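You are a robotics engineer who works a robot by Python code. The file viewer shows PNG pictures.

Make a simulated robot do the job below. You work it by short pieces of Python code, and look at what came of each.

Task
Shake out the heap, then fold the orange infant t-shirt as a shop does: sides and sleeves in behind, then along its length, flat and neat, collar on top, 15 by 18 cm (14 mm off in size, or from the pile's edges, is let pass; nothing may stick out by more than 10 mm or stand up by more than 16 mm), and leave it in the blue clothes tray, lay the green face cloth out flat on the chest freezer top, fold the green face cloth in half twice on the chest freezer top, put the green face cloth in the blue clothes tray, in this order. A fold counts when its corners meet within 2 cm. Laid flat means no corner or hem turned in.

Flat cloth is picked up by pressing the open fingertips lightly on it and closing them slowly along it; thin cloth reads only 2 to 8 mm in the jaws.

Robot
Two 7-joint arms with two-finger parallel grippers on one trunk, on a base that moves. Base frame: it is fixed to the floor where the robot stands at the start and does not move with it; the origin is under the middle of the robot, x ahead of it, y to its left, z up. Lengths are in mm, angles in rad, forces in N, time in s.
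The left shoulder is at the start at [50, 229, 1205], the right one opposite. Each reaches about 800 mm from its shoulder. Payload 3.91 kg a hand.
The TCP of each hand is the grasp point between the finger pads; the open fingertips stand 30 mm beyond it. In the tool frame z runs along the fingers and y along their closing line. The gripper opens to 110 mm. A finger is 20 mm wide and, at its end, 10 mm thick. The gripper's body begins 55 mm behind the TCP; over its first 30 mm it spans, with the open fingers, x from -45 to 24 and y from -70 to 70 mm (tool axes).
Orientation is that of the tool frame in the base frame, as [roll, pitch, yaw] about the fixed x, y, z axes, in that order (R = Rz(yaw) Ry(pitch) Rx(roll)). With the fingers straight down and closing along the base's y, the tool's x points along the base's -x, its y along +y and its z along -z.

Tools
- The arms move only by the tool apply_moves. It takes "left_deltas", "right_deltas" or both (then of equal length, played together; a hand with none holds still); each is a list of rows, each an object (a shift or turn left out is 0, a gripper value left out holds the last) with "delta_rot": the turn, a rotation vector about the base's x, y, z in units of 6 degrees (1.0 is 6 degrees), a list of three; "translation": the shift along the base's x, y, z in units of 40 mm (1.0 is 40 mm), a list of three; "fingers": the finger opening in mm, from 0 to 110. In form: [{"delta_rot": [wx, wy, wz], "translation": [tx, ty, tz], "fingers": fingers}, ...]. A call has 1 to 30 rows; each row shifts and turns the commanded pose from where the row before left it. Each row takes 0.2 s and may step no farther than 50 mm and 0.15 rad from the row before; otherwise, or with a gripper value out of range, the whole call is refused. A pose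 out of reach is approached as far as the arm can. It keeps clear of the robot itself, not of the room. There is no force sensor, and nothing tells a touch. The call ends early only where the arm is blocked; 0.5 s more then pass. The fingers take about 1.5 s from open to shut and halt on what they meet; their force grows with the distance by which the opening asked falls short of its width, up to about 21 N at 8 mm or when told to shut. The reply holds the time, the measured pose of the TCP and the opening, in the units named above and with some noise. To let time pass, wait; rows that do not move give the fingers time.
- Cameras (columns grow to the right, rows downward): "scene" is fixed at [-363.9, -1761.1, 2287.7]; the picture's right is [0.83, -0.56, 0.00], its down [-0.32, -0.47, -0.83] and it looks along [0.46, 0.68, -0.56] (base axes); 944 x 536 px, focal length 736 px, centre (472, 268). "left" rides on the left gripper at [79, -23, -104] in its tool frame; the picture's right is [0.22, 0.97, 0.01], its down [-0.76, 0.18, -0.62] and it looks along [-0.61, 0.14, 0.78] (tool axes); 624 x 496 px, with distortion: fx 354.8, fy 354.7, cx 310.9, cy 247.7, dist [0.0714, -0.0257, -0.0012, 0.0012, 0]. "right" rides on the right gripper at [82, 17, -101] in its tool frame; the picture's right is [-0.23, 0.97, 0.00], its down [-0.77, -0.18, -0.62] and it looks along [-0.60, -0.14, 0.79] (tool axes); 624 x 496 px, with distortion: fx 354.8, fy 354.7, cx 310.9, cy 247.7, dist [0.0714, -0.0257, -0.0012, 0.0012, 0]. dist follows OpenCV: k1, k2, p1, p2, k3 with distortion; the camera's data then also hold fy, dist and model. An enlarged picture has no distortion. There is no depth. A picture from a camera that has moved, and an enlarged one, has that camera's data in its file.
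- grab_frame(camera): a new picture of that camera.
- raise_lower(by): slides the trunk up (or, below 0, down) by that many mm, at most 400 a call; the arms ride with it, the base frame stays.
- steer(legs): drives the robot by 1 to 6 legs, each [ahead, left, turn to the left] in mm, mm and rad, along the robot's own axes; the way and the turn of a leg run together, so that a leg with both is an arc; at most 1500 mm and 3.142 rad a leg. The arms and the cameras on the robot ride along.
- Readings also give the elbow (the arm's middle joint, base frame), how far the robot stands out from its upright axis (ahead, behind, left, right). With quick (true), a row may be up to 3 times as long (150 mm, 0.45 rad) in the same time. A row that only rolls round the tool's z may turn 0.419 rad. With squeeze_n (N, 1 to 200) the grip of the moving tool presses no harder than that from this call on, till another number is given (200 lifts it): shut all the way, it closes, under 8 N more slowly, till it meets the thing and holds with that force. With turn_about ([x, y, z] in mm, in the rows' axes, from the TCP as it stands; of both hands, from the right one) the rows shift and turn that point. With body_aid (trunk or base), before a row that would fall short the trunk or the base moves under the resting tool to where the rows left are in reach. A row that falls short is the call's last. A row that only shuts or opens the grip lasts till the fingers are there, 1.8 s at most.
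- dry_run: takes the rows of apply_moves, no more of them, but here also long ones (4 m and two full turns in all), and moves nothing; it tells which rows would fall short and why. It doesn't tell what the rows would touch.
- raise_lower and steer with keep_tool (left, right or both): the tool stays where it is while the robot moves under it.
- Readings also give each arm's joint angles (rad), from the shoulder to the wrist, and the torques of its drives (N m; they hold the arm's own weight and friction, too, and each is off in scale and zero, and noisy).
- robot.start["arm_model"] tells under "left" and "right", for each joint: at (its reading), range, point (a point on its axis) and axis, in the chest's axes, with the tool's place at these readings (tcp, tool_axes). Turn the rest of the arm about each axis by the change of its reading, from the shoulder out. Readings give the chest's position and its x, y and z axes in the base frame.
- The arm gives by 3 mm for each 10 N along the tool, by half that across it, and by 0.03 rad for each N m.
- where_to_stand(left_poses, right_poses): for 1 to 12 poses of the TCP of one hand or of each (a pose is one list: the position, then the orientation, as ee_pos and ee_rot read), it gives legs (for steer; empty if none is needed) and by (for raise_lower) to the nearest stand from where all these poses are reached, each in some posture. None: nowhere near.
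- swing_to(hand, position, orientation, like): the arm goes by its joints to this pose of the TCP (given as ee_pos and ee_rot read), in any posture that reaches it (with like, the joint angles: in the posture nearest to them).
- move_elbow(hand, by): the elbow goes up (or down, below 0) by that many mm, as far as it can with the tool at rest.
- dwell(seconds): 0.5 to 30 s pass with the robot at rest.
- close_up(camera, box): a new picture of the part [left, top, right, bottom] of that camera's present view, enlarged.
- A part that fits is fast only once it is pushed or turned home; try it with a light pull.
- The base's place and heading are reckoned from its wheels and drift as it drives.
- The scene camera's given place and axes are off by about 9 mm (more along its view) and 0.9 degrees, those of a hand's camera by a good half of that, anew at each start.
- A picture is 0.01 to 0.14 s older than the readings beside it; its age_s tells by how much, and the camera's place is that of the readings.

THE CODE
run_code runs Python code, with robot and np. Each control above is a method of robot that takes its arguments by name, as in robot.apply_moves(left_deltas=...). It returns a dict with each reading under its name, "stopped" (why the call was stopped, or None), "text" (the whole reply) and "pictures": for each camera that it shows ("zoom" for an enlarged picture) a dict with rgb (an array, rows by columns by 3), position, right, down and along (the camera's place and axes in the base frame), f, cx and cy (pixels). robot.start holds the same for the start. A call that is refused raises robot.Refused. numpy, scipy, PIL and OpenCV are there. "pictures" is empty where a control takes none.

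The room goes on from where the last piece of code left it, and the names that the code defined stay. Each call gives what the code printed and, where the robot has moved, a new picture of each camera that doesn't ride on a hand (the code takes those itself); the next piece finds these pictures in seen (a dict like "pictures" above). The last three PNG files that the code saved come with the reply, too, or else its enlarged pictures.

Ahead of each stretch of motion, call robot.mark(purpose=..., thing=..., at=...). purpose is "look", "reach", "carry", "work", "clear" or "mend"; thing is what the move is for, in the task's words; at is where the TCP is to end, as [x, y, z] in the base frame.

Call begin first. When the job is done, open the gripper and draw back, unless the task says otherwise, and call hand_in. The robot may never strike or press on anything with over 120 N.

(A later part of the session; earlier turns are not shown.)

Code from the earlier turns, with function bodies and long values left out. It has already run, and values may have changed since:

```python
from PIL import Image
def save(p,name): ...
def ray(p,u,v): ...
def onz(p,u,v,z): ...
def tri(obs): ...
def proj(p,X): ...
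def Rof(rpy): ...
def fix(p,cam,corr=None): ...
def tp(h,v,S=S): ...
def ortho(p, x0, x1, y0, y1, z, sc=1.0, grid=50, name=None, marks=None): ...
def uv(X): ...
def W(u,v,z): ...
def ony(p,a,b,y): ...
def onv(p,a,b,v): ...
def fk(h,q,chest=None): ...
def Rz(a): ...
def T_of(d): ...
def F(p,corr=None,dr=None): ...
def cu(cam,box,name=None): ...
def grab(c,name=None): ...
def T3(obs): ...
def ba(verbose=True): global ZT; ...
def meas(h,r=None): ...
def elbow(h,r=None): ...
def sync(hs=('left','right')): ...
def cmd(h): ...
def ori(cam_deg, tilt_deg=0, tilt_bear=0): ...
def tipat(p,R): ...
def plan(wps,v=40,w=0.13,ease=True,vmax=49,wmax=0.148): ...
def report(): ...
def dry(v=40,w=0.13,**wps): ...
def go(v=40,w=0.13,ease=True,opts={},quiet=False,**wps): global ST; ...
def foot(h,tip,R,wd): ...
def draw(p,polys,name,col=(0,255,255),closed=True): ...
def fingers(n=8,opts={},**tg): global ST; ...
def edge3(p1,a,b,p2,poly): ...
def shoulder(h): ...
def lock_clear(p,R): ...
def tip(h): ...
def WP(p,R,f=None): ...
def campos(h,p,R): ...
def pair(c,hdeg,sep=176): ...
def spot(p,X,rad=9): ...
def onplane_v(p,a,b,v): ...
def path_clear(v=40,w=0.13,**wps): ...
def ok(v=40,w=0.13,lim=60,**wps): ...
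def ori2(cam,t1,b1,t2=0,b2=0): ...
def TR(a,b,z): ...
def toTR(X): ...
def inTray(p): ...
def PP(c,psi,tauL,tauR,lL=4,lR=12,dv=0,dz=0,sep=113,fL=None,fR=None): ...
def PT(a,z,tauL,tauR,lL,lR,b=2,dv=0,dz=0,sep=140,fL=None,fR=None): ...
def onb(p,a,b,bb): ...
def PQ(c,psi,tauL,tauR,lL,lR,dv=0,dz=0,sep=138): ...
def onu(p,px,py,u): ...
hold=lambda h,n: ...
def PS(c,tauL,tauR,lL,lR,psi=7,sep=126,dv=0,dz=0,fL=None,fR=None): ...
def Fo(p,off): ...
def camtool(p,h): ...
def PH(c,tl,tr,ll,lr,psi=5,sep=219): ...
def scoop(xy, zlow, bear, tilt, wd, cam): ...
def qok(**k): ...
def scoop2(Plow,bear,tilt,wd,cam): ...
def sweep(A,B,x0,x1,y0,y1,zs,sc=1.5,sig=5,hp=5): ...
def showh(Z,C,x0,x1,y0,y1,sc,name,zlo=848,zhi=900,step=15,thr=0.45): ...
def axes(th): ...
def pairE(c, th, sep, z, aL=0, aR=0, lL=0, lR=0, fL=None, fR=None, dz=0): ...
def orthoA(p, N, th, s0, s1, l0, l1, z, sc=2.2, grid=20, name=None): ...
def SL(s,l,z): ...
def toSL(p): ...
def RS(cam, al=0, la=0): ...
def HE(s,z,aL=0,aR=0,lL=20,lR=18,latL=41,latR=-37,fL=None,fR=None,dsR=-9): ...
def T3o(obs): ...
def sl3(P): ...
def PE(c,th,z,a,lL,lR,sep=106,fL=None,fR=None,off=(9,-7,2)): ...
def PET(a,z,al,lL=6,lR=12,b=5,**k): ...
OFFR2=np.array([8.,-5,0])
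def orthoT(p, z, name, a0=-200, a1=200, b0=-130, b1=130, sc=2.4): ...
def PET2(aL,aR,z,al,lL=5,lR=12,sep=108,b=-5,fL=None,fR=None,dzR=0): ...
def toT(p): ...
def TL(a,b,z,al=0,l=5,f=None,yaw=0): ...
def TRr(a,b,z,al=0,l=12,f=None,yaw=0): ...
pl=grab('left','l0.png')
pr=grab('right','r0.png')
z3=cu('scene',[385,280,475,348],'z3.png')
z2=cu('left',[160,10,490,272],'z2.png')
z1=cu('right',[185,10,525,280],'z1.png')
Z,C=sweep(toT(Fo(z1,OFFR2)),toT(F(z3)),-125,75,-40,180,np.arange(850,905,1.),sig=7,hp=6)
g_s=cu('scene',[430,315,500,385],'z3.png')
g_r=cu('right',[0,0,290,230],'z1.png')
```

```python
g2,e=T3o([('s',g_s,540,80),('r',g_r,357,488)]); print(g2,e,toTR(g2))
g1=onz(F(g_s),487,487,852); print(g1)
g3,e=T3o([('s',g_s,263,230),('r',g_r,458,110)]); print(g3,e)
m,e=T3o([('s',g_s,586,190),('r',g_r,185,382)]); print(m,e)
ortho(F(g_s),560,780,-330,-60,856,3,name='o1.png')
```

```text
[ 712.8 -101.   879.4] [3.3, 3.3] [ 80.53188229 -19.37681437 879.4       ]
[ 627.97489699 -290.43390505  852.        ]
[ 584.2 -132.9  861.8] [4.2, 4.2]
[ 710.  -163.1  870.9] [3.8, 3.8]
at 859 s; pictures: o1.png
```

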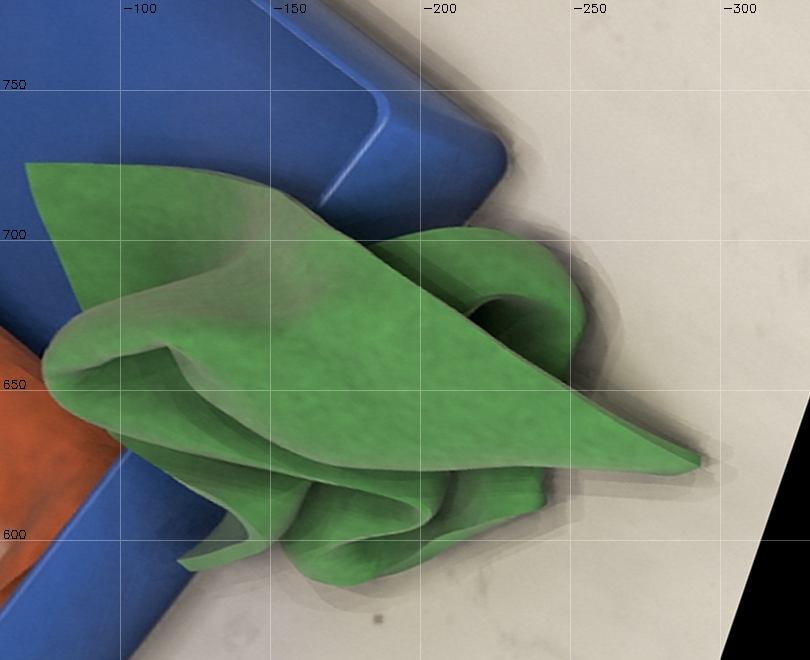

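```python
RLg=ori2(62,36,-38)
L=[WP((660,-10,985),ori2(55,14,-38),44),WP((685,-50,975),ori2(60,28,-38),40),WP((698,-80,955),RLg,36)]
Rr_=[WP((585,-160,990),ori(180,6,40),60),WP((605,-250,985),ori(115),50),WP((622,-300,950),ori(60),44)]
if ok(v=30,w=0.148,left=L,right=Rr_):
    robot.mark(purpose='reach',thing='green face cloth',at=W(*Rr_[-1][0]).tolist())
    go(v=30,w=0.148,left=L[:2],right=Rr_[:2],ease=True,quiet=True)
    pl1=grab('left','l1.png'); pr1=grab('right','r1.png')
    go(v=30,w=0.148,left=L[2:],right=Rr_[2:])
pl=grab('left','l0.png'); pr=grab('right','r0.png')
```

```text
locker clearance 116; 22 rows: every row is in reach
left tcp [682.8 -70.6 977.3] err [-1.3 -1.4 -2. ] rot 0.002 w 35.9 elb [ 485.  272. 1190.] q [1.529, -0.244, -1.785, 1.112, -1.96, 0.878, 2.539] tq [14.36, 0.46, 5.93, -0.66, -0.34, -0.38, 0.1]
right tcp [ 620.9 -302.1  978.9] err [-1.1 -2.1 -1.1] rot 0.006 w 44.7 elb [ 344. -406. 1217.] q [1.768, 1.339, -1.923, 1.677, -1.538, 1.41, -0.621] tq [9.25, -1.31, 7.1, -0.02, -0.01, -0.19, -0.11]
t 865.6 chest z 1206.4
at 866 s; pictures: scene, r1.png, l0.png, r0.png
```

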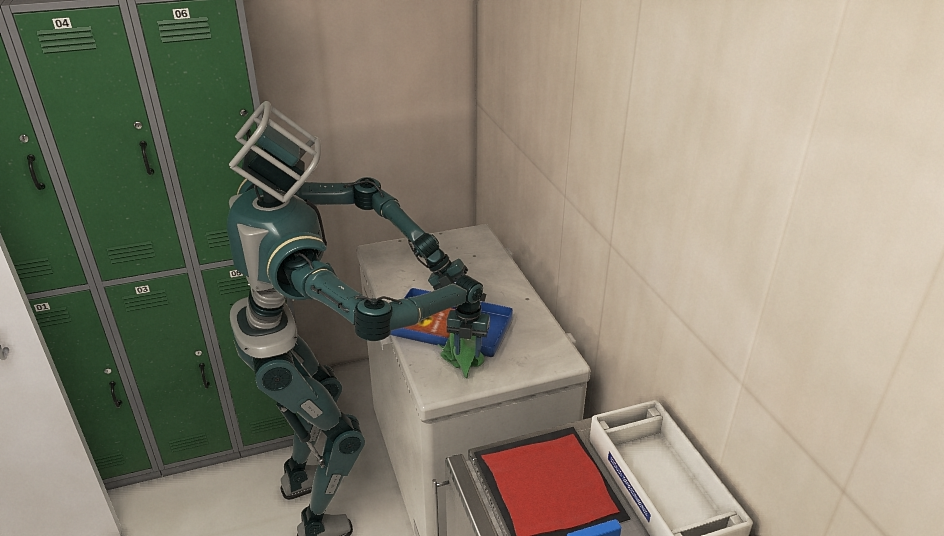

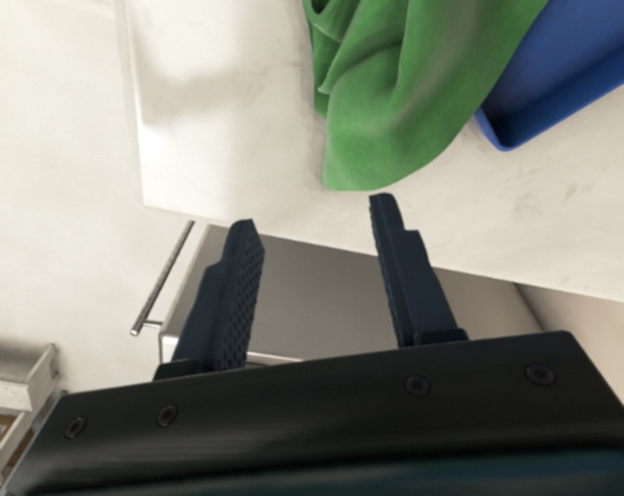

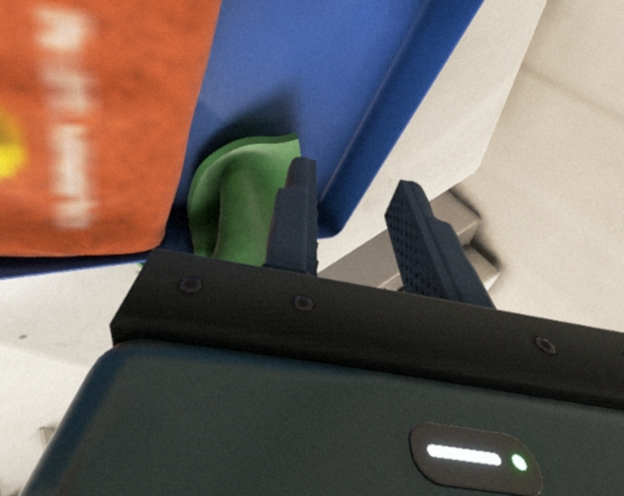

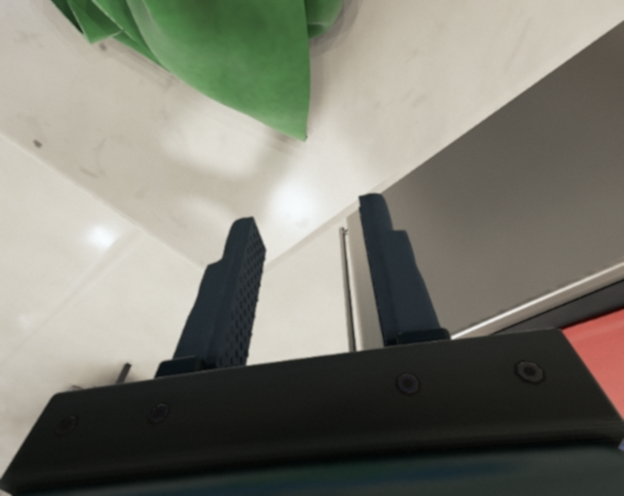

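```python
a=cu('right',[180,0,400,175],'z1.png'); b=cu('scene',[452,345,488,381],'z3.png')
P,e=T3([(pr,307,140),(pr1,327,190)]); print(P,e)
ortho(F(pr1),560,780,-330,-130,870,3,name='o1.png')
```

```text
[ 623.7 -295.5  865.2] [0.0, 0.0]
at 866 s; pictures: z1.png, z3.png, o1.png
```

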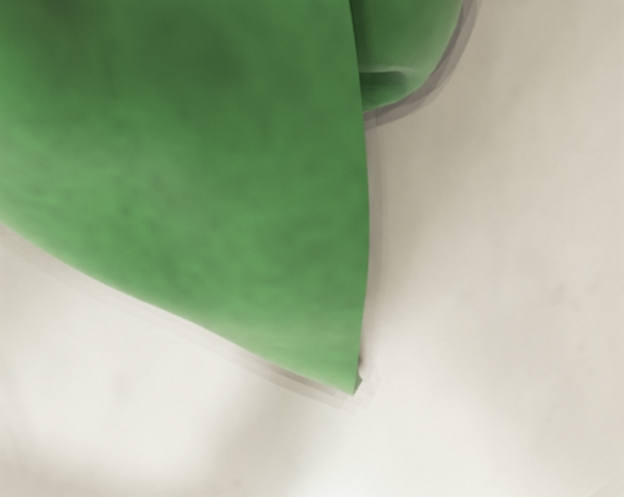

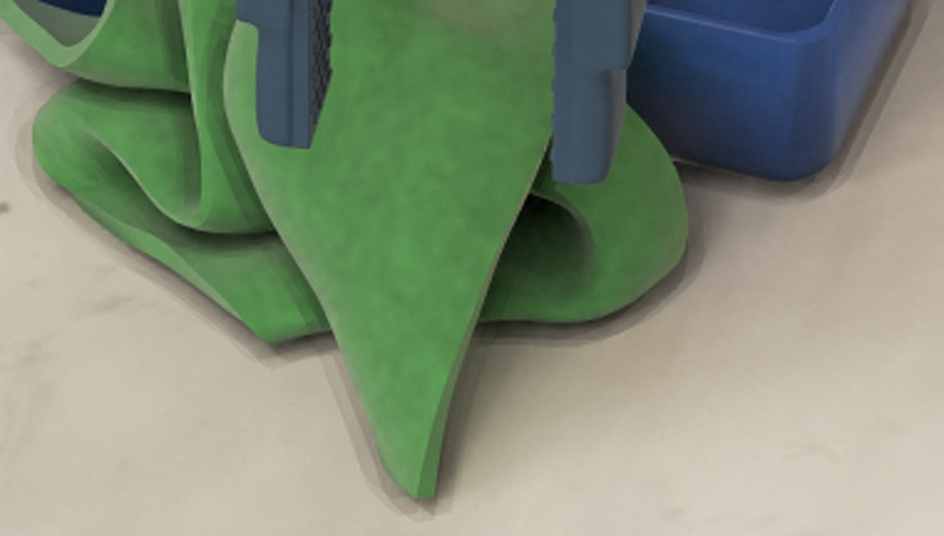

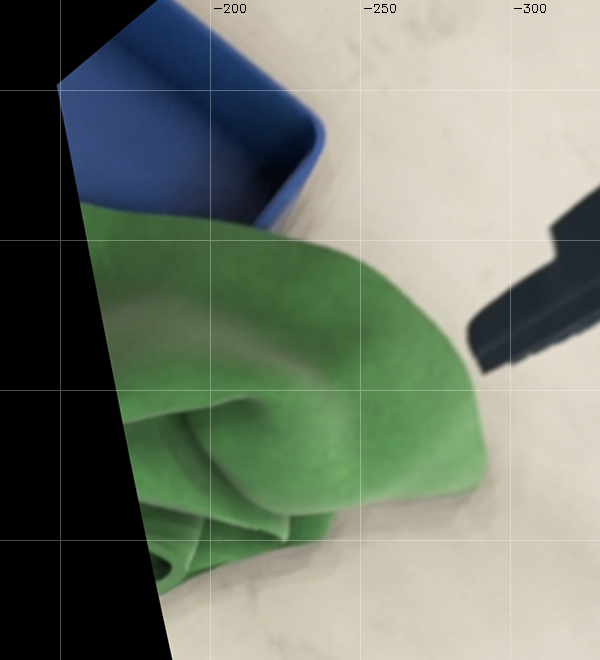

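```python
lz=cu('left',[170,100,340,270],'z2.png')
def curve3(pa,ptsA,pb,polyB,zs=np.arange(845,925,0.5)):
    polyB=np.array(polyB,float); t=np.linspace(0,len(polyB)-1,300); B=np.c_[np.interp(t,range(len(polyB)),polyB[:,0]),np.interp(t,range(len(polyB)),polyB[:,1])]
    out=[]
    for x,y in ptsA:
        best=min(((np.linalg.norm(B-np.array(proj(pb,onz(pa,x,y,z)))[:2],axis=1).min(),z) for z in zs)); out.append(np.r_[onz(pa,x,y,best[1]),best[0]])
    return np.array(out).round(1)
print(curve3(F(pl),[(298,134),(270,135),(240,140),(215,152),(198,170),(188,205)],Fo(g_r,OFFR2),[(357,488),(380,465),(400,440),(430,390),(440,345),(425,295),(385,232)]))
print(curve3(Fo(g_r,OFFR2),[(357,488),(300,452),(240,415),(185,382),(100,350),(10,317)],F(g_s),[(540,80),(560,120),(578,160),(588,200),(585,222),(570,255),(540,330),(515,390),(490,487)]))
P,e=T3([(pl,298,134),(pl1,*proj(F(pl1),g2)[:2])]); print(P,proj(F(pl),g2),proj(F(pl1),g2))
Image.fromarray(pl1['rgb']).save('l1.png')
```

```text
[[ 7.069e+02 -1.043e+02  8.840e+02  7.500e+00]
 [ 6.923e+02 -1.004e+02  8.775e+02  1.000e-01]
 [ 6.761e+02 -9.900e+01  8.705e+02  5.000e-01]
 [ 6.603e+02 -9.990e+01  8.680e+02  3.000e-01]
 [ 6.466e+02 -1.039e+02  8.695e+02  7.000e-01]
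 [ 6.313e+02 -1.084e+02  8.850e+02  3.000e-01]]
[[ 7.199e+02 -1.006e+02  8.685e+02  3.000e-01]
 [ 7.207e+02 -1.233e+02  8.630e+02  2.000e-01]
 [ 7.177e+02 -1.460e+02  8.615e+02  4.000e-01]
 [ 7.118e+02 -1.648e+02  8.640e+02  3.000e-01]
 [ 7.021e+02 -1.870e+02  8.765e+02  3.000e-01]
 [ 6.933e+02 -2.062e+02  8.880e+02  7.000e-01]]
Traceback (most recent call last):
  File "code370", line 10, in <module>
    P,e=T3([(pl,298,134),(pl1,*proj(F(pl1),g2)[:2])]); print(P,proj(F(pl),g2),proj(F(pl1),g2))
        ~~^^^^^^^^^^^^^^^^^^^^^^^^^^^^^^^^^^^^^^^^^^^
  File "code11", line 38, in T3
    def T3(obs): return tri([(F(p),a,b) for p,a,b in obs])
                                            ^^^^^
ValueError: not enough values to unpack (expected 3, got 2)
at 866 s; pictures: z2.png
```

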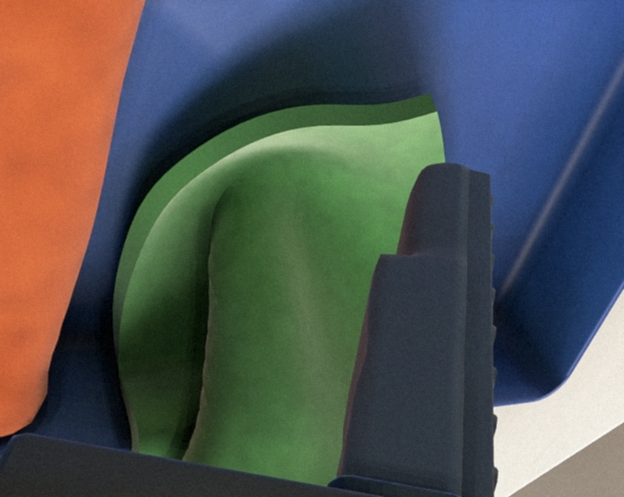

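```python
print(proj(F(pl1),g2),proj(F(pl),g2))
Image.fromarray(pl1['rgb']).resize((1248,992),Image.BICUBIC).save('l1.png')
P,e=T3([(lz,432,103),(g_s,540,80)]); print(P,e)
```

```text
[[329.09028322 138.9855294 ]] [[301.34934208 120.60955565]]
[ 709.3 -105.4  885. ] [3.9, 3.9]
at 866 s; pictures: l1.png
```

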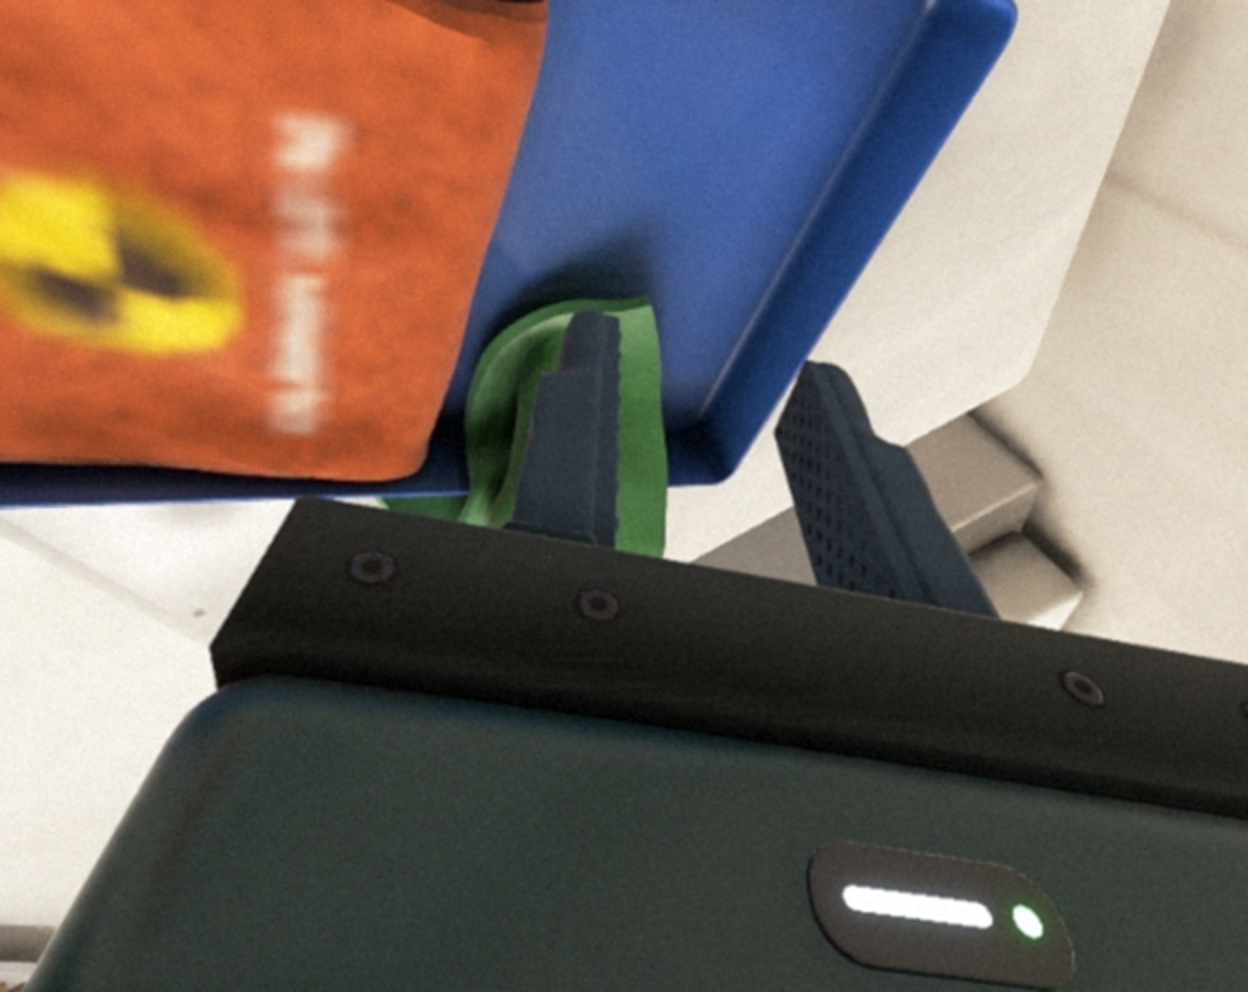

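```python
P,e=T3([(pl,298,134),(pl1,325.5,148)]); print(P,e)
print(curve3(F(pl),[(298,134),(270,135),(240,140),(215,152),(198,170),(188,205)],F(pl1),[(325.5,148),(300,150),(282,149.5),(260,156),(243,172),(234,195),(234,225)]))
```

```text
[705.4 -99.4 888.5] [0.6, 0.6]
[[ 6.910e+02 -6.730e+01  9.230e+02  0.000e+00]
 [ 6.884e+02 -8.890e+01  8.905e+02  0.000e+00]
 [ 6.672e+02 -5.950e+01  9.175e+02  1.000e-01]
 [ 6.562e+02 -6.400e+01  9.110e+02  2.000e-01]
 [ 6.461e+02 -7.840e+01  8.990e+02  0.000e+00]
 [ 6.286e+02 -1.394e+02  8.535e+02  1.000e-01]]
at 866 s; pictures: none, as the robot has not moved
```

```python
RLg=ori2(35,38,-55); RRg=ori(70)
dL=RLg[:,2]; gl=np.array([697,-116,873.]); gr=np.array([631,-279,856.])
L=[WP(gl-dL*50,RLg,34),WP(gl-dL*24,RLg,34)]
Rr_=[WP(gr+[0,-4,55],RRg,46),WP(gr+[0,0,20],RRg,46)]
if ok(v=[16,9],left=L+[WP(gl,RLg,34)][:0],right=Rr_): go(v=[16,9],left=L,right=Rr_)
pl=grab('left','l0.png'); pr=grab('right','r0.png'); b=cu('scene',[435,310,500,385],'z3.png')
```

```text
locker clearance 116; 9 rows: every row is in reach
left tcp [677.4 -90.5 913.9] err [-0.5 -1.8 -1.7] rot 0.003 w 34.1 elb [ 477.  263. 1143.] q [1.37, -0.272, -1.813, 0.953, -1.822, 0.663, 1.887] tq [14.18, -1.57, 5.38, 0.17, -0.28, -0.59, 0.14]
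right tcp [ 629.9 -281.2  904.9] err [-1.1 -2.2 -1.1] rot 0.008 w 45.8 elb [ 373. -392. 1202.] q [1.597, 1.232, -1.96, 1.616, -1.578, 1.215, -0.742] tq [10.12, -0.42, 6.9, -0.42, 0.1, -0.08, -0.16]
t 868.0 chest z 1206.4
at 868 s; pictures: scene, l0.png, r0.png, z3.png
```

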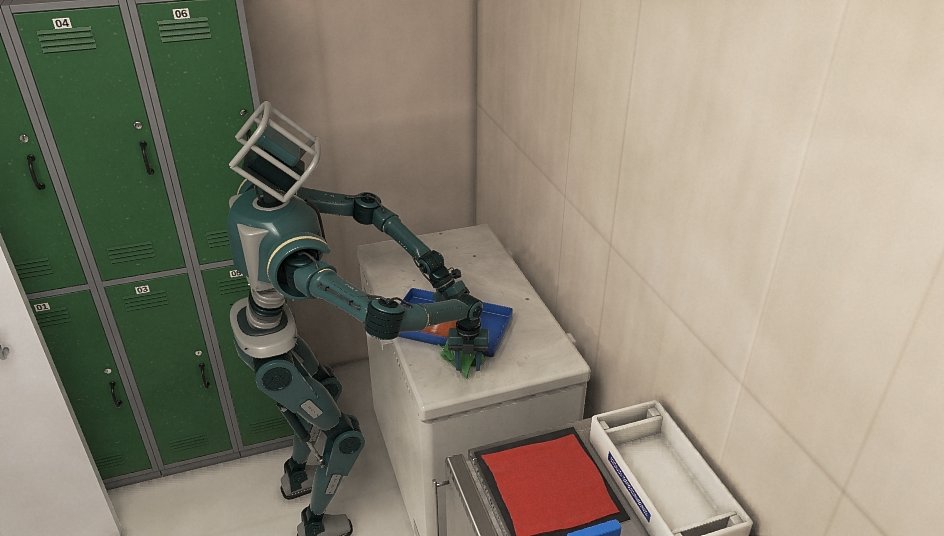

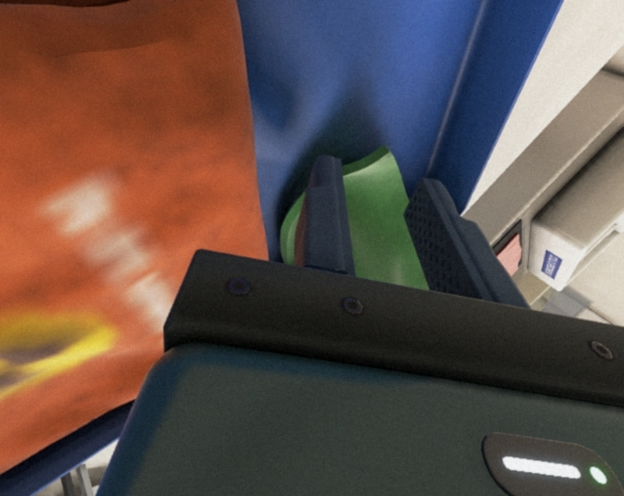

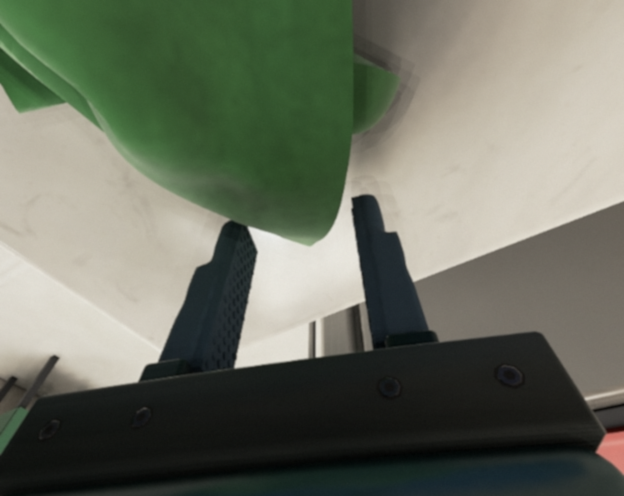

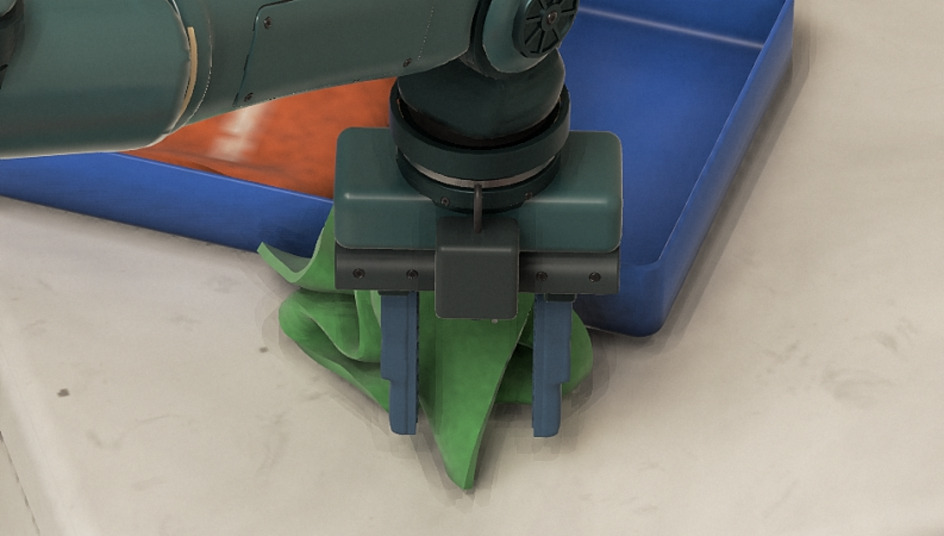

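```python
P,e=T3([(pl,388,148),(pl1,325.5,148)]); print(P,e, RLg.T@(P-gl))
E=curve3(F(pl),[(365,158),(344,165),(295,203),(283,225)],F(lz),[(432,95),(380,103),(300,105),(230,122),(170,165),(130,225),(113,300),(120,380)]); print(E); print([(RLg.T@(x[:3]-gl)).round() for x in E])
E=curve3(F(pl),[(398,172),(406,200),(415,240)],F(g_s),[(540,80),(560,120),(578,160),(588,200),(585,222),(570,255)]); print(E); print([(RLg.T@(x[:3]-gl)).round() for x in E])
```

```text
[705.  -99.4 887.4] [1.0, 1.0] [ 16.0745852    1.76609016 -16.89404144]
[[ 6.960e+02 -1.021e+02  8.795e+02  4.000e-01]
 [ 6.883e+02 -1.022e+02  8.730e+02  8.000e-01]
 [ 6.610e+02 -1.011e+02  8.655e+02  7.000e-01]
 [ 6.467e+02 -1.138e+02  8.580e+02  2.000e-01]]
[array([  7.,  -5., -12.]), array([  1., -13., -10.]), array([-21., -31., -14.]), array([-40., -33.,  -7.])]
[[ 7.095e+02 -1.666e+02  8.595e+02  5.000e-01]
 [ 7.010e+02 -1.837e+02  8.675e+02  3.000e-01]
 [ 6.858e+02 -2.067e+02  8.810e+02  1.110e+01]]
[array([-19.,  30.,  41.]), array([-36.,  42.,  40.]), array([-61.,  58.,  35.])]
at 868 s; pictures: none, as the robot has not moved
```

```python
gl2=gl+RLg@np.array([5,-5,0.])
L=[WP(gl2-dL*16,RLg,31),WP(gl2,RLg,30),WP(gl2+dL*5+RLg[:,1]*4,RLg,0)]
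Rr_=[WP(gr+[0,1,9],RRg,46),WP(gr+[0,2,0],RRg,44),WP(gr+[-1,2,-1],RRg,0)]
go(v=[6,6,1.0],left=L,right=Rr_,ease=False)
pl=grab('left','l0.png'); pr=grab('right','r0.png'); b=cu('scene',[435,310,500,385],'z3.png')
```

```text
left tcp [ 691.  -101.2  890.9] err [-0.8 -1.3 -1.2] rot 0.006 w 2.6 elb [ 463.  234. 1123.] q [1.286, -0.365, -1.791, 0.735, -1.749, 0.641, 1.705] tq [13.97, -2.55, 4.61, 0.02, -0.13, -0.58, 0.08]
right tcp [ 628.9 -278.7  883.8] err [-1.1 -1.7 -1.2] rot 0.007 w 4.0 elb [ 380. -389. 1199.] q [1.576, 1.208, -2.005, 1.595, -1.573, 1.145, -0.738] tq [10.0, 0.23, 6.41, -0.25, 0.01, -0.11, -0.12]
t 871.5 chest z 1206.9
at 872 s; pictures: scene, l0.png, r0.png, z3.png
```

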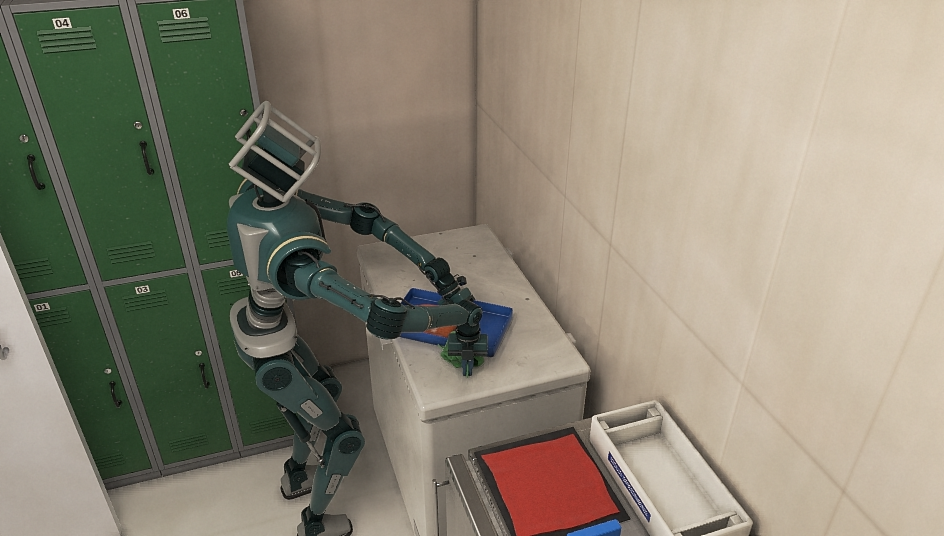

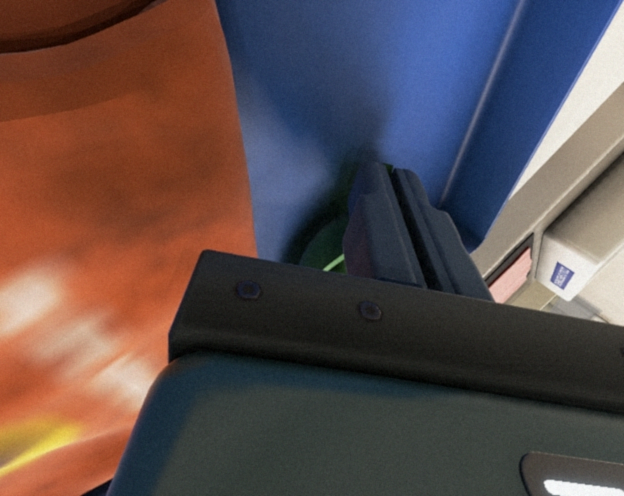

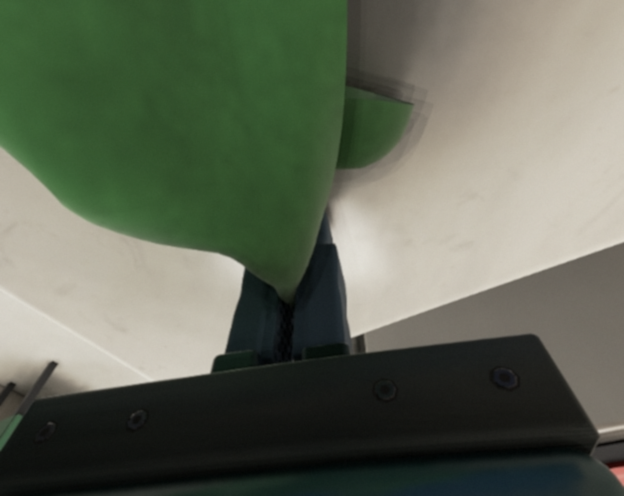

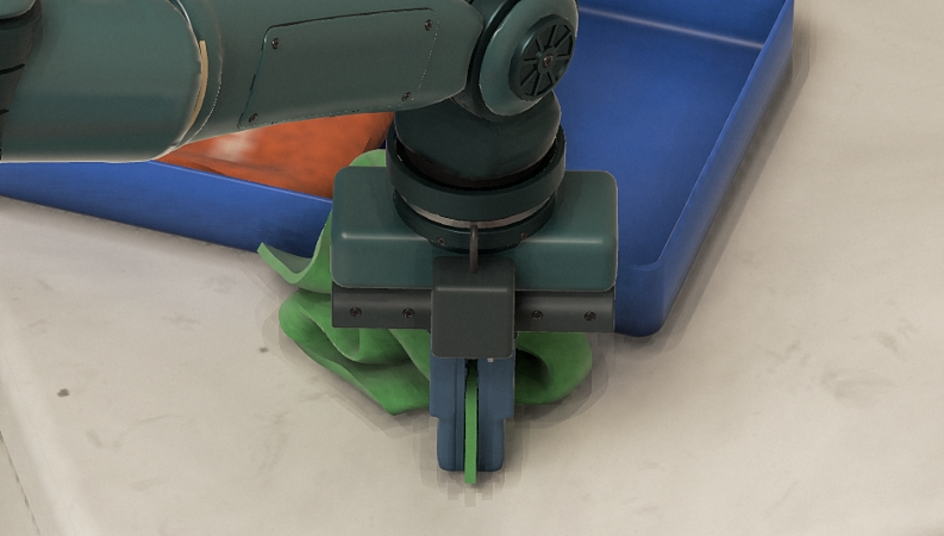

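```python
L=[WP((708,-118,905),RLg),WP((708,-110,990),ori2(40,38,-52))]
Rr_=[WP((634,-282,890),RRg),WP((640,-296,990),ori2(72,10,72))]
if ok(v=[10,18],left=L,right=Rr_):
    robot.mark(purpose='carry',thing='green face cloth',at=W(755,190,885).tolist())
    go(v=[10,18],left=L,right=Rr_)
pl=grab('left','l0.png'); pr=grab('right','r0.png'); b=cu('scene',[420,260,540,390],'z3.png')
```

```text
locker clearance 117; 11 rows: every row is in reach
left tcp [ 693.9 -100.1 1013.8] err [-2.7 -4.7  0.2] rot 0.013 w 2.6 elb [ 482.  257. 1198.] q [1.548, -0.295, -1.712, 0.948, -1.693, 0.805, 1.918] tq [13.98, 4.7, 3.75, -2.91, -0.83, 0.65, 0.09]
right tcp [ 637.7 -301.8 1018.8] err [-0.7 -0.8 -0.7] rot 0.006 w 4.0 elb [ 338. -408. 1220.] q [1.773, 1.36, -1.815, 1.592, -1.391, 1.426, -0.944] tq [9.49, 0.1, 7.11, -1.92, -0.55, 0.42, -0.14]
t 874.2 chest z 1207.6
at 875 s; pictures: scene, l0.png, r0.png, z3.png
```

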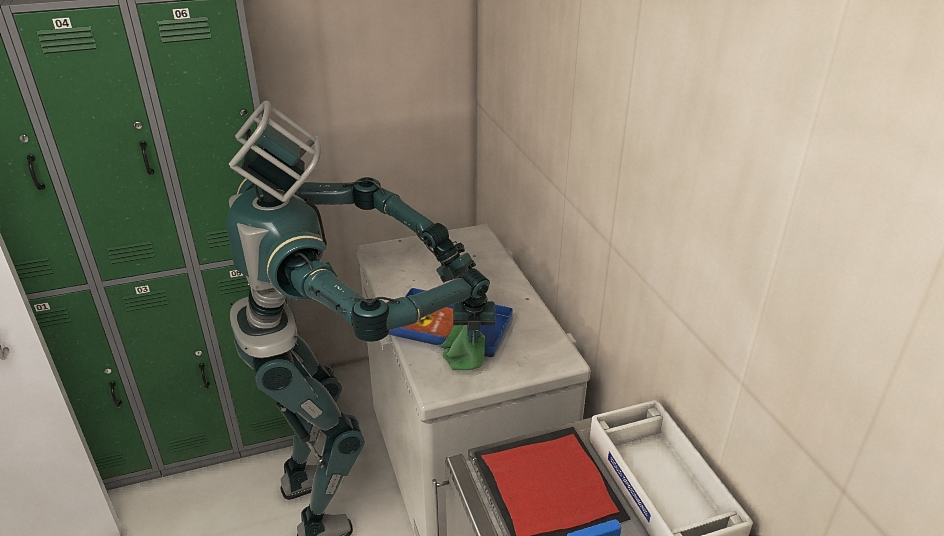

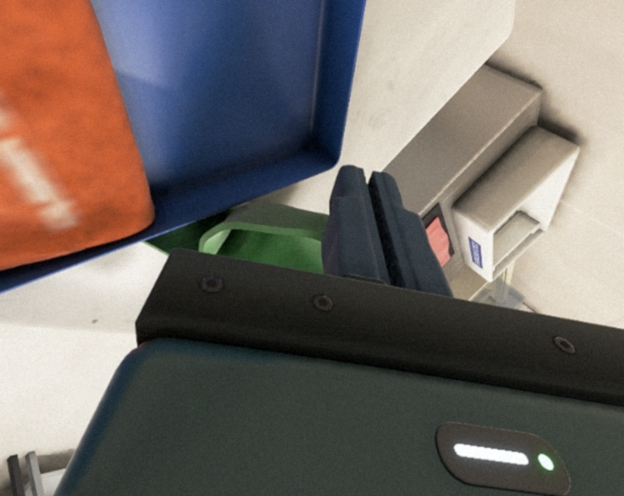

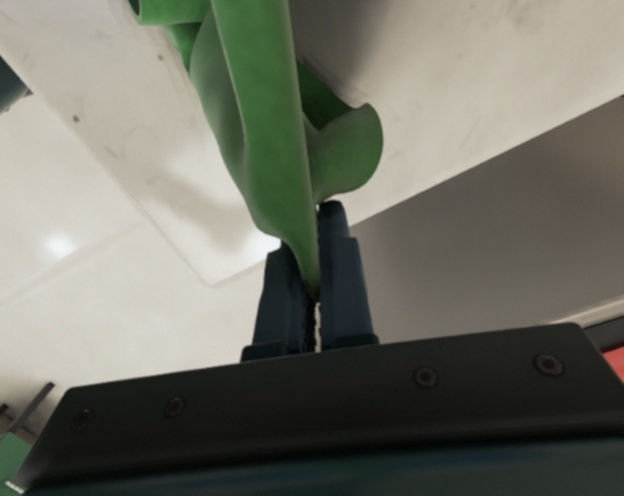

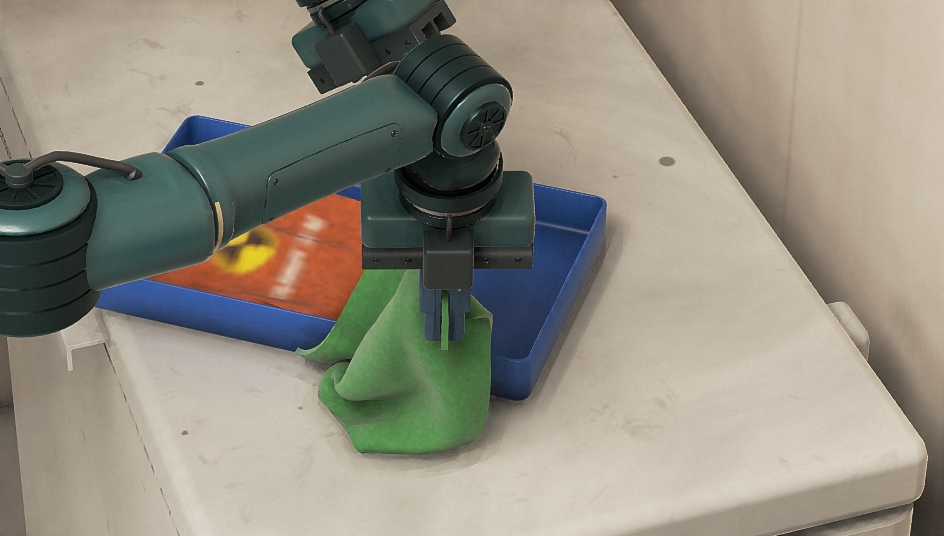

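```python
def GP(c,bear,z,RL,RR,sep=186,dz=0,fL=None,fR=None):
    d=np.array([np.cos(np.radians(bear)),np.sin(np.radians(bear)),0]); c=np.array([c[0],c[1],z],float)
    return WP(c+d*sep/2,RL,fL),WP(c-d*sep/2+[4,-3,dz],RR,fR)
up=[GP((671,-198),70,1030,ori2(40,38,-52),ori2(74,8,72)),GP((665,-185),72,1150,ori2(42,36,-50),ori2(78,5,72))]
over=[GP((650,-20),80,1160,ori2(48,28,-45),ori2(90,5,72)),GP((620,170),86,1160,ori2(55,18,-35),ori2(105,5,90)),GP((590,300),90,1140,ori2(60,8,-30),ori2(115,8,90))]
down=[GP((570,305),90,1085,ori2(60,5,-30),ori2(115,8,90)),GP((600,305),90,1020,ori2(60,10,-30),ori2(118,8,70)),GP((670,305),90,945,ori2(58,22,-32),ori2(122,8,40)),GP((725,305),90,890,ori2(55,32,-35),ori2(125,10,30)),GP((745,305),90,866,ori2(55,35,-35),ori2(125,12,30))]
for seq in (up,up+over,up[1:]+over[1:]+down[:2],over[2:]+down[1:]):
    print(qok(v=49,w=.148,left=[a for a,b in seq],right=[b for a,b in seq]))
```

```text
(True, 'locker clearance 117; 5 rows: every row is in reach ')
(False, 'locker clearance 33; 18 rows: every row is in reach ')
(False, 'locker clearance 27; 23 rows: every row is in reach ')
(False, 'locker clearance 28; 34 rows: every row is in reach ')
at 875 s; pictures: scene
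```

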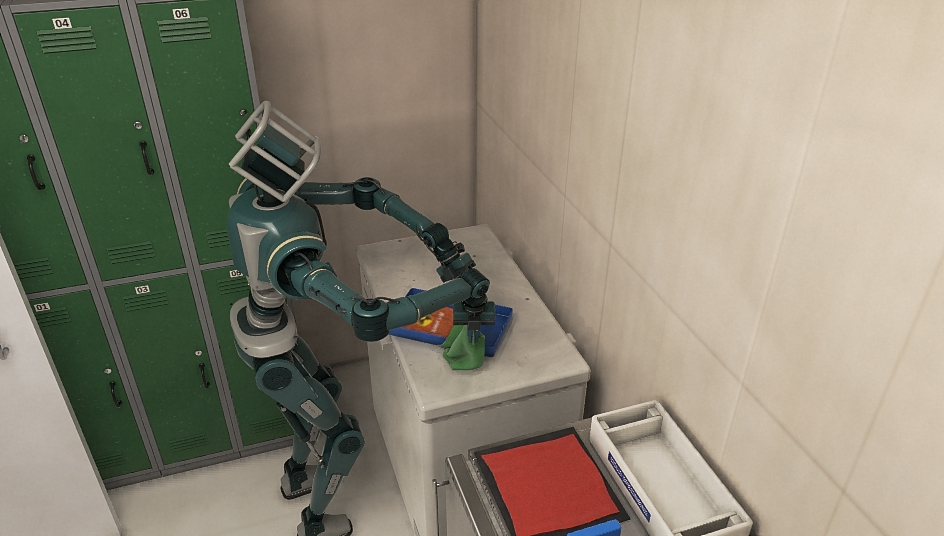

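```python
print(shoulder('left'),shoulder('right'))
Rv=ori(0)
for zt in (860,1120):
    print('tip z',zt); print('     ',*[f'{v:4d}' for v in range(460,159,-30)])
    for u in range(770,499,-30):
        print(u,' ',*[f'{lock_clear((u,v,zt),Rv)[0]:4d}' for v in range(460,159,-30)])
```

```text
[ 181.30053245  337.22604593 1207.6       ] [ 227.12913231 -118.47532496 1207.6       ]
tip z 860
       460  430  400  370  340  310  280  250  220  190  160
770    104  107  109  108  109  112  115  116  117  117  117
740     87   88   90   93   97  100  104  108  111  114  116
710     73   76   79   83   87   92   96  101  105  109  112
680     61   65   69   74   79   84   89   95  100  104  109
650     51   55   60   65   71   77   83   89   95  100  105
620     40   45   51   57   64   71   77   84   90   96  102
590     30   36   42   49   57   64   72   79   86   93   99
560     20   27   34   42   50   58   67   75   83   90   97
530     10   17   25   34   43   52   62   71   80   88   95
500      0    8   17   26   36   47   57   67   77   86   93
tip z 1120
       460  430  400  370  340  310  280  250  220  190  160
770    100   98   99  101  103  106  109  112  115  117  117
740     81   83   86   89   93   97  101  105  108  112  115
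710     69   72   76   80   84   89   94   98  103  107  111
680     58   62   66   71   76   82   87   93   98  102  107
650     48   52   58   63   69   75   81   87   93   98  103
620     38   43   49   55   62   69   75   82   89   95  100
590     28   34   40   47   55   62   70   78   85   91   98
560     19   25   32   40   48   57   65   73   81   89   95
530      9   16   24   32   42   51   60   70   78   86   94
500      1    7   15   25   35   46   56   66   76   85   92
at 875 s; pictures: none, as the robot has not moved
```

```python
up=[GP((671,-198),70,1030,ori2(40,38,-52),ori2(74,8,72),sep=188),GP((668,-190),72,1150,ori2(42,36,-50),ori2(78,5,72),sep=188)]
L=[a for a,b in up]; Rr_=[b for a,b in up]
if ok(v=20,left=L,right=Rr_): go(v=20,left=L,right=Rr_)
pl=grab('left','l0.png'); pr=grab('right','r0.png'); b=cu('scene',[400,240,560,390],'z3.png')
```

```text
locker clearance 117; 10 rows: every row is in reach
left tcp [ 685.   -88.5 1172.7] err [-0.8 -1.4 -1.6] rot 0.003 w 2.6 elb [ 473.  260. 1284.] q [1.829, -0.281, -1.518, 0.942, -1.534, 1.094, 1.913] tq [13.9, 3.53, 5.39, -1.75, -0.32, -0.5, 0.12]
right tcp [ 640.9 -286.9 1179.3] err [-1.2 -2.  -0.6] rot 0.008 w 4.0 elb [ 369. -389. 1265.] q [2.047, 1.208, -1.688, 1.477, -1.356, 1.862, -0.955] tq [9.93, -3.77, 6.74, -0.74, 0.07, -0.23, -0.17]
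t 877.1 chest z 1208.0
at 878 s; pictures: scene, l0.png, r0.png, z3.png
```

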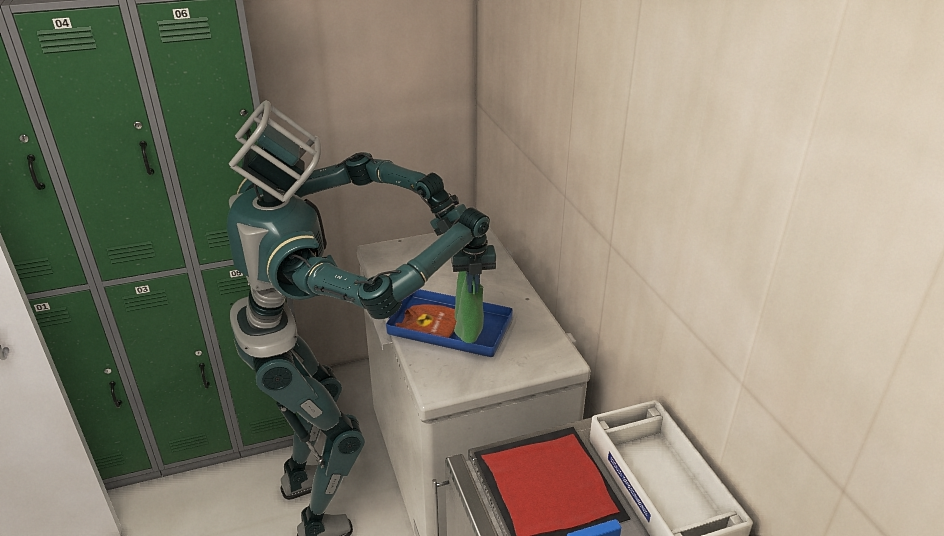

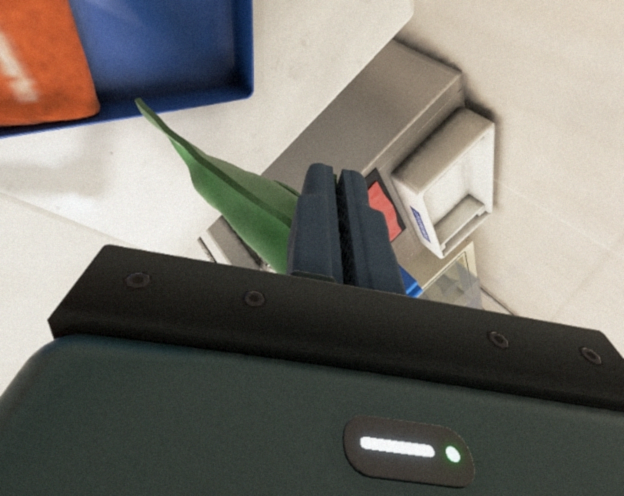

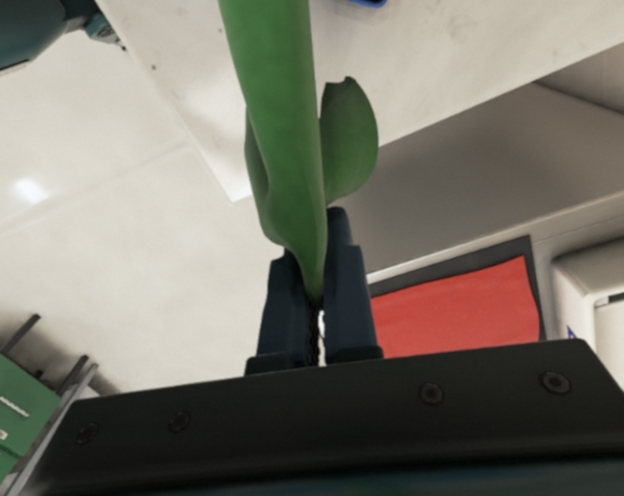

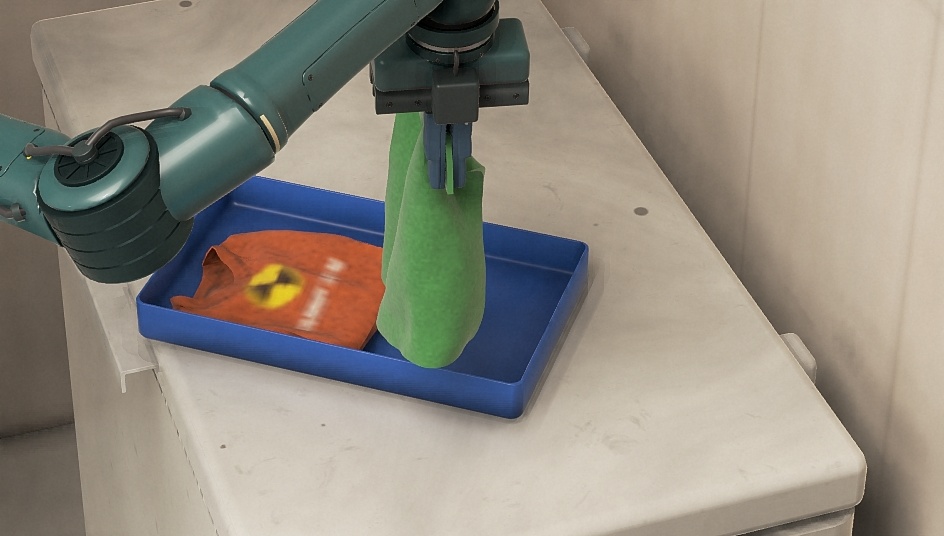

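```python
a=cu('right',[220,20,420,260],'z1.png'); c=cu('left',[110,70,330,290],'z2.png'); b=cu('scene',[440,265,500,350],'z3.png')
print(F(b)['position'])
for v0 in (-120,-180,-240,-280):
    P0=F(b)['position']; Q=onz(F(b),*[b['rgb'].shape[1]*0.55,b['rgb'].shape[0]*0.92],900); d=Q-P0; print(v0,P0+d*(v0-P0[1])/d[1])
```

```text
[  125.77163122 -1791.92649752  2286.02259195]
-120 [ 719.80919026 -120.          825.67740885]
-180 [ 698.49111581 -180.          878.08444416]
-240 [ 677.17304137 -240.          930.49147946]
-280 [ 662.96099174 -280.          965.429503  ]
at 880 s; pictures: z1.png, z2.png, z3.png
```

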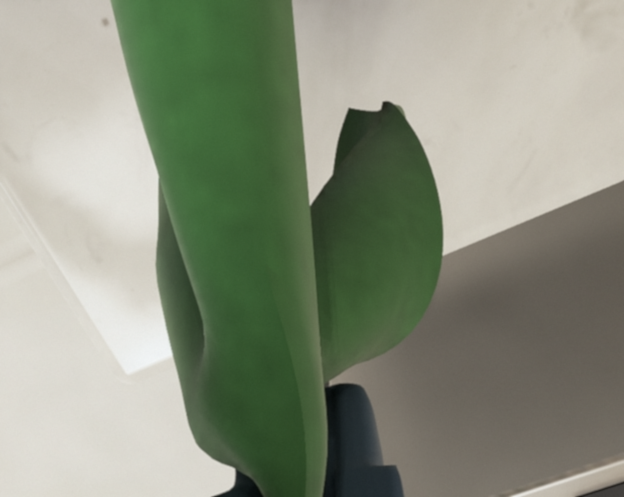

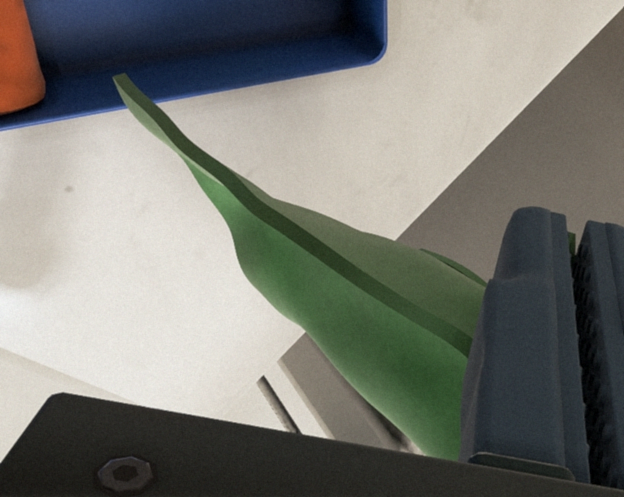

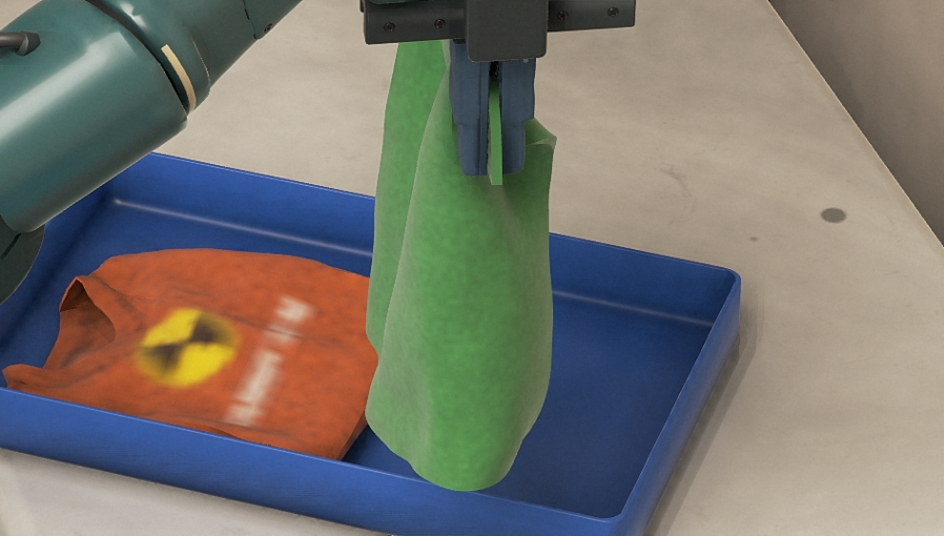

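```python
over=[GP((660,-60),76,1160,ori2(44,30,-48),ori2(40,8,-90),sep=186),GP((650,110),80,1160,ori2(45,20,-40),ori2(0,12,-80),sep=184),GP((625,255),80,1150,ori2(45,6,0),ori2(-15,12,-70),sep=184)]
L=[a for a,b in over]; Rr_=[b for a,b in over]
if ok(v=28,left=L,right=Rr_): go(v=28,left=L,right=Rr_)
pl=grab('left','l0.png'); pr=grab('right','r0.png'); b=cu('scene',[360,150,500,300],'z3.png')
```

```text
locker clearance 62; 18 rows: every row is in reach
left tcp [ 637.4  344.3 1179. ] err [-0.5 -1.3 -0.8] rot 0.004 w 2.6 elb [ 399.  539. 1299.] q [1.948, 0.686, -1.602, 1.548, -1.353, 1.707, 1.564] tq [13.2, 0.5, 5.06, -2.34, -0.88, 0.79, 0.1]
right tcp [ 609.5  167.4 1177.6] err [-1.4  0.1 -1.7] rot 0.008 w 4.2 elb [ 491.  -79. 1364.] q [2.119, 0.016, -1.819, 1.271, -1.103, 1.691, 1.524] tq [13.71, 4.69, 5.14, -3.28, -0.31, 0.74, 0.03]
t 884.4 chest z 1206.6
at 885 s; pictures: scene, l0.png, r0.png, z3.png
```

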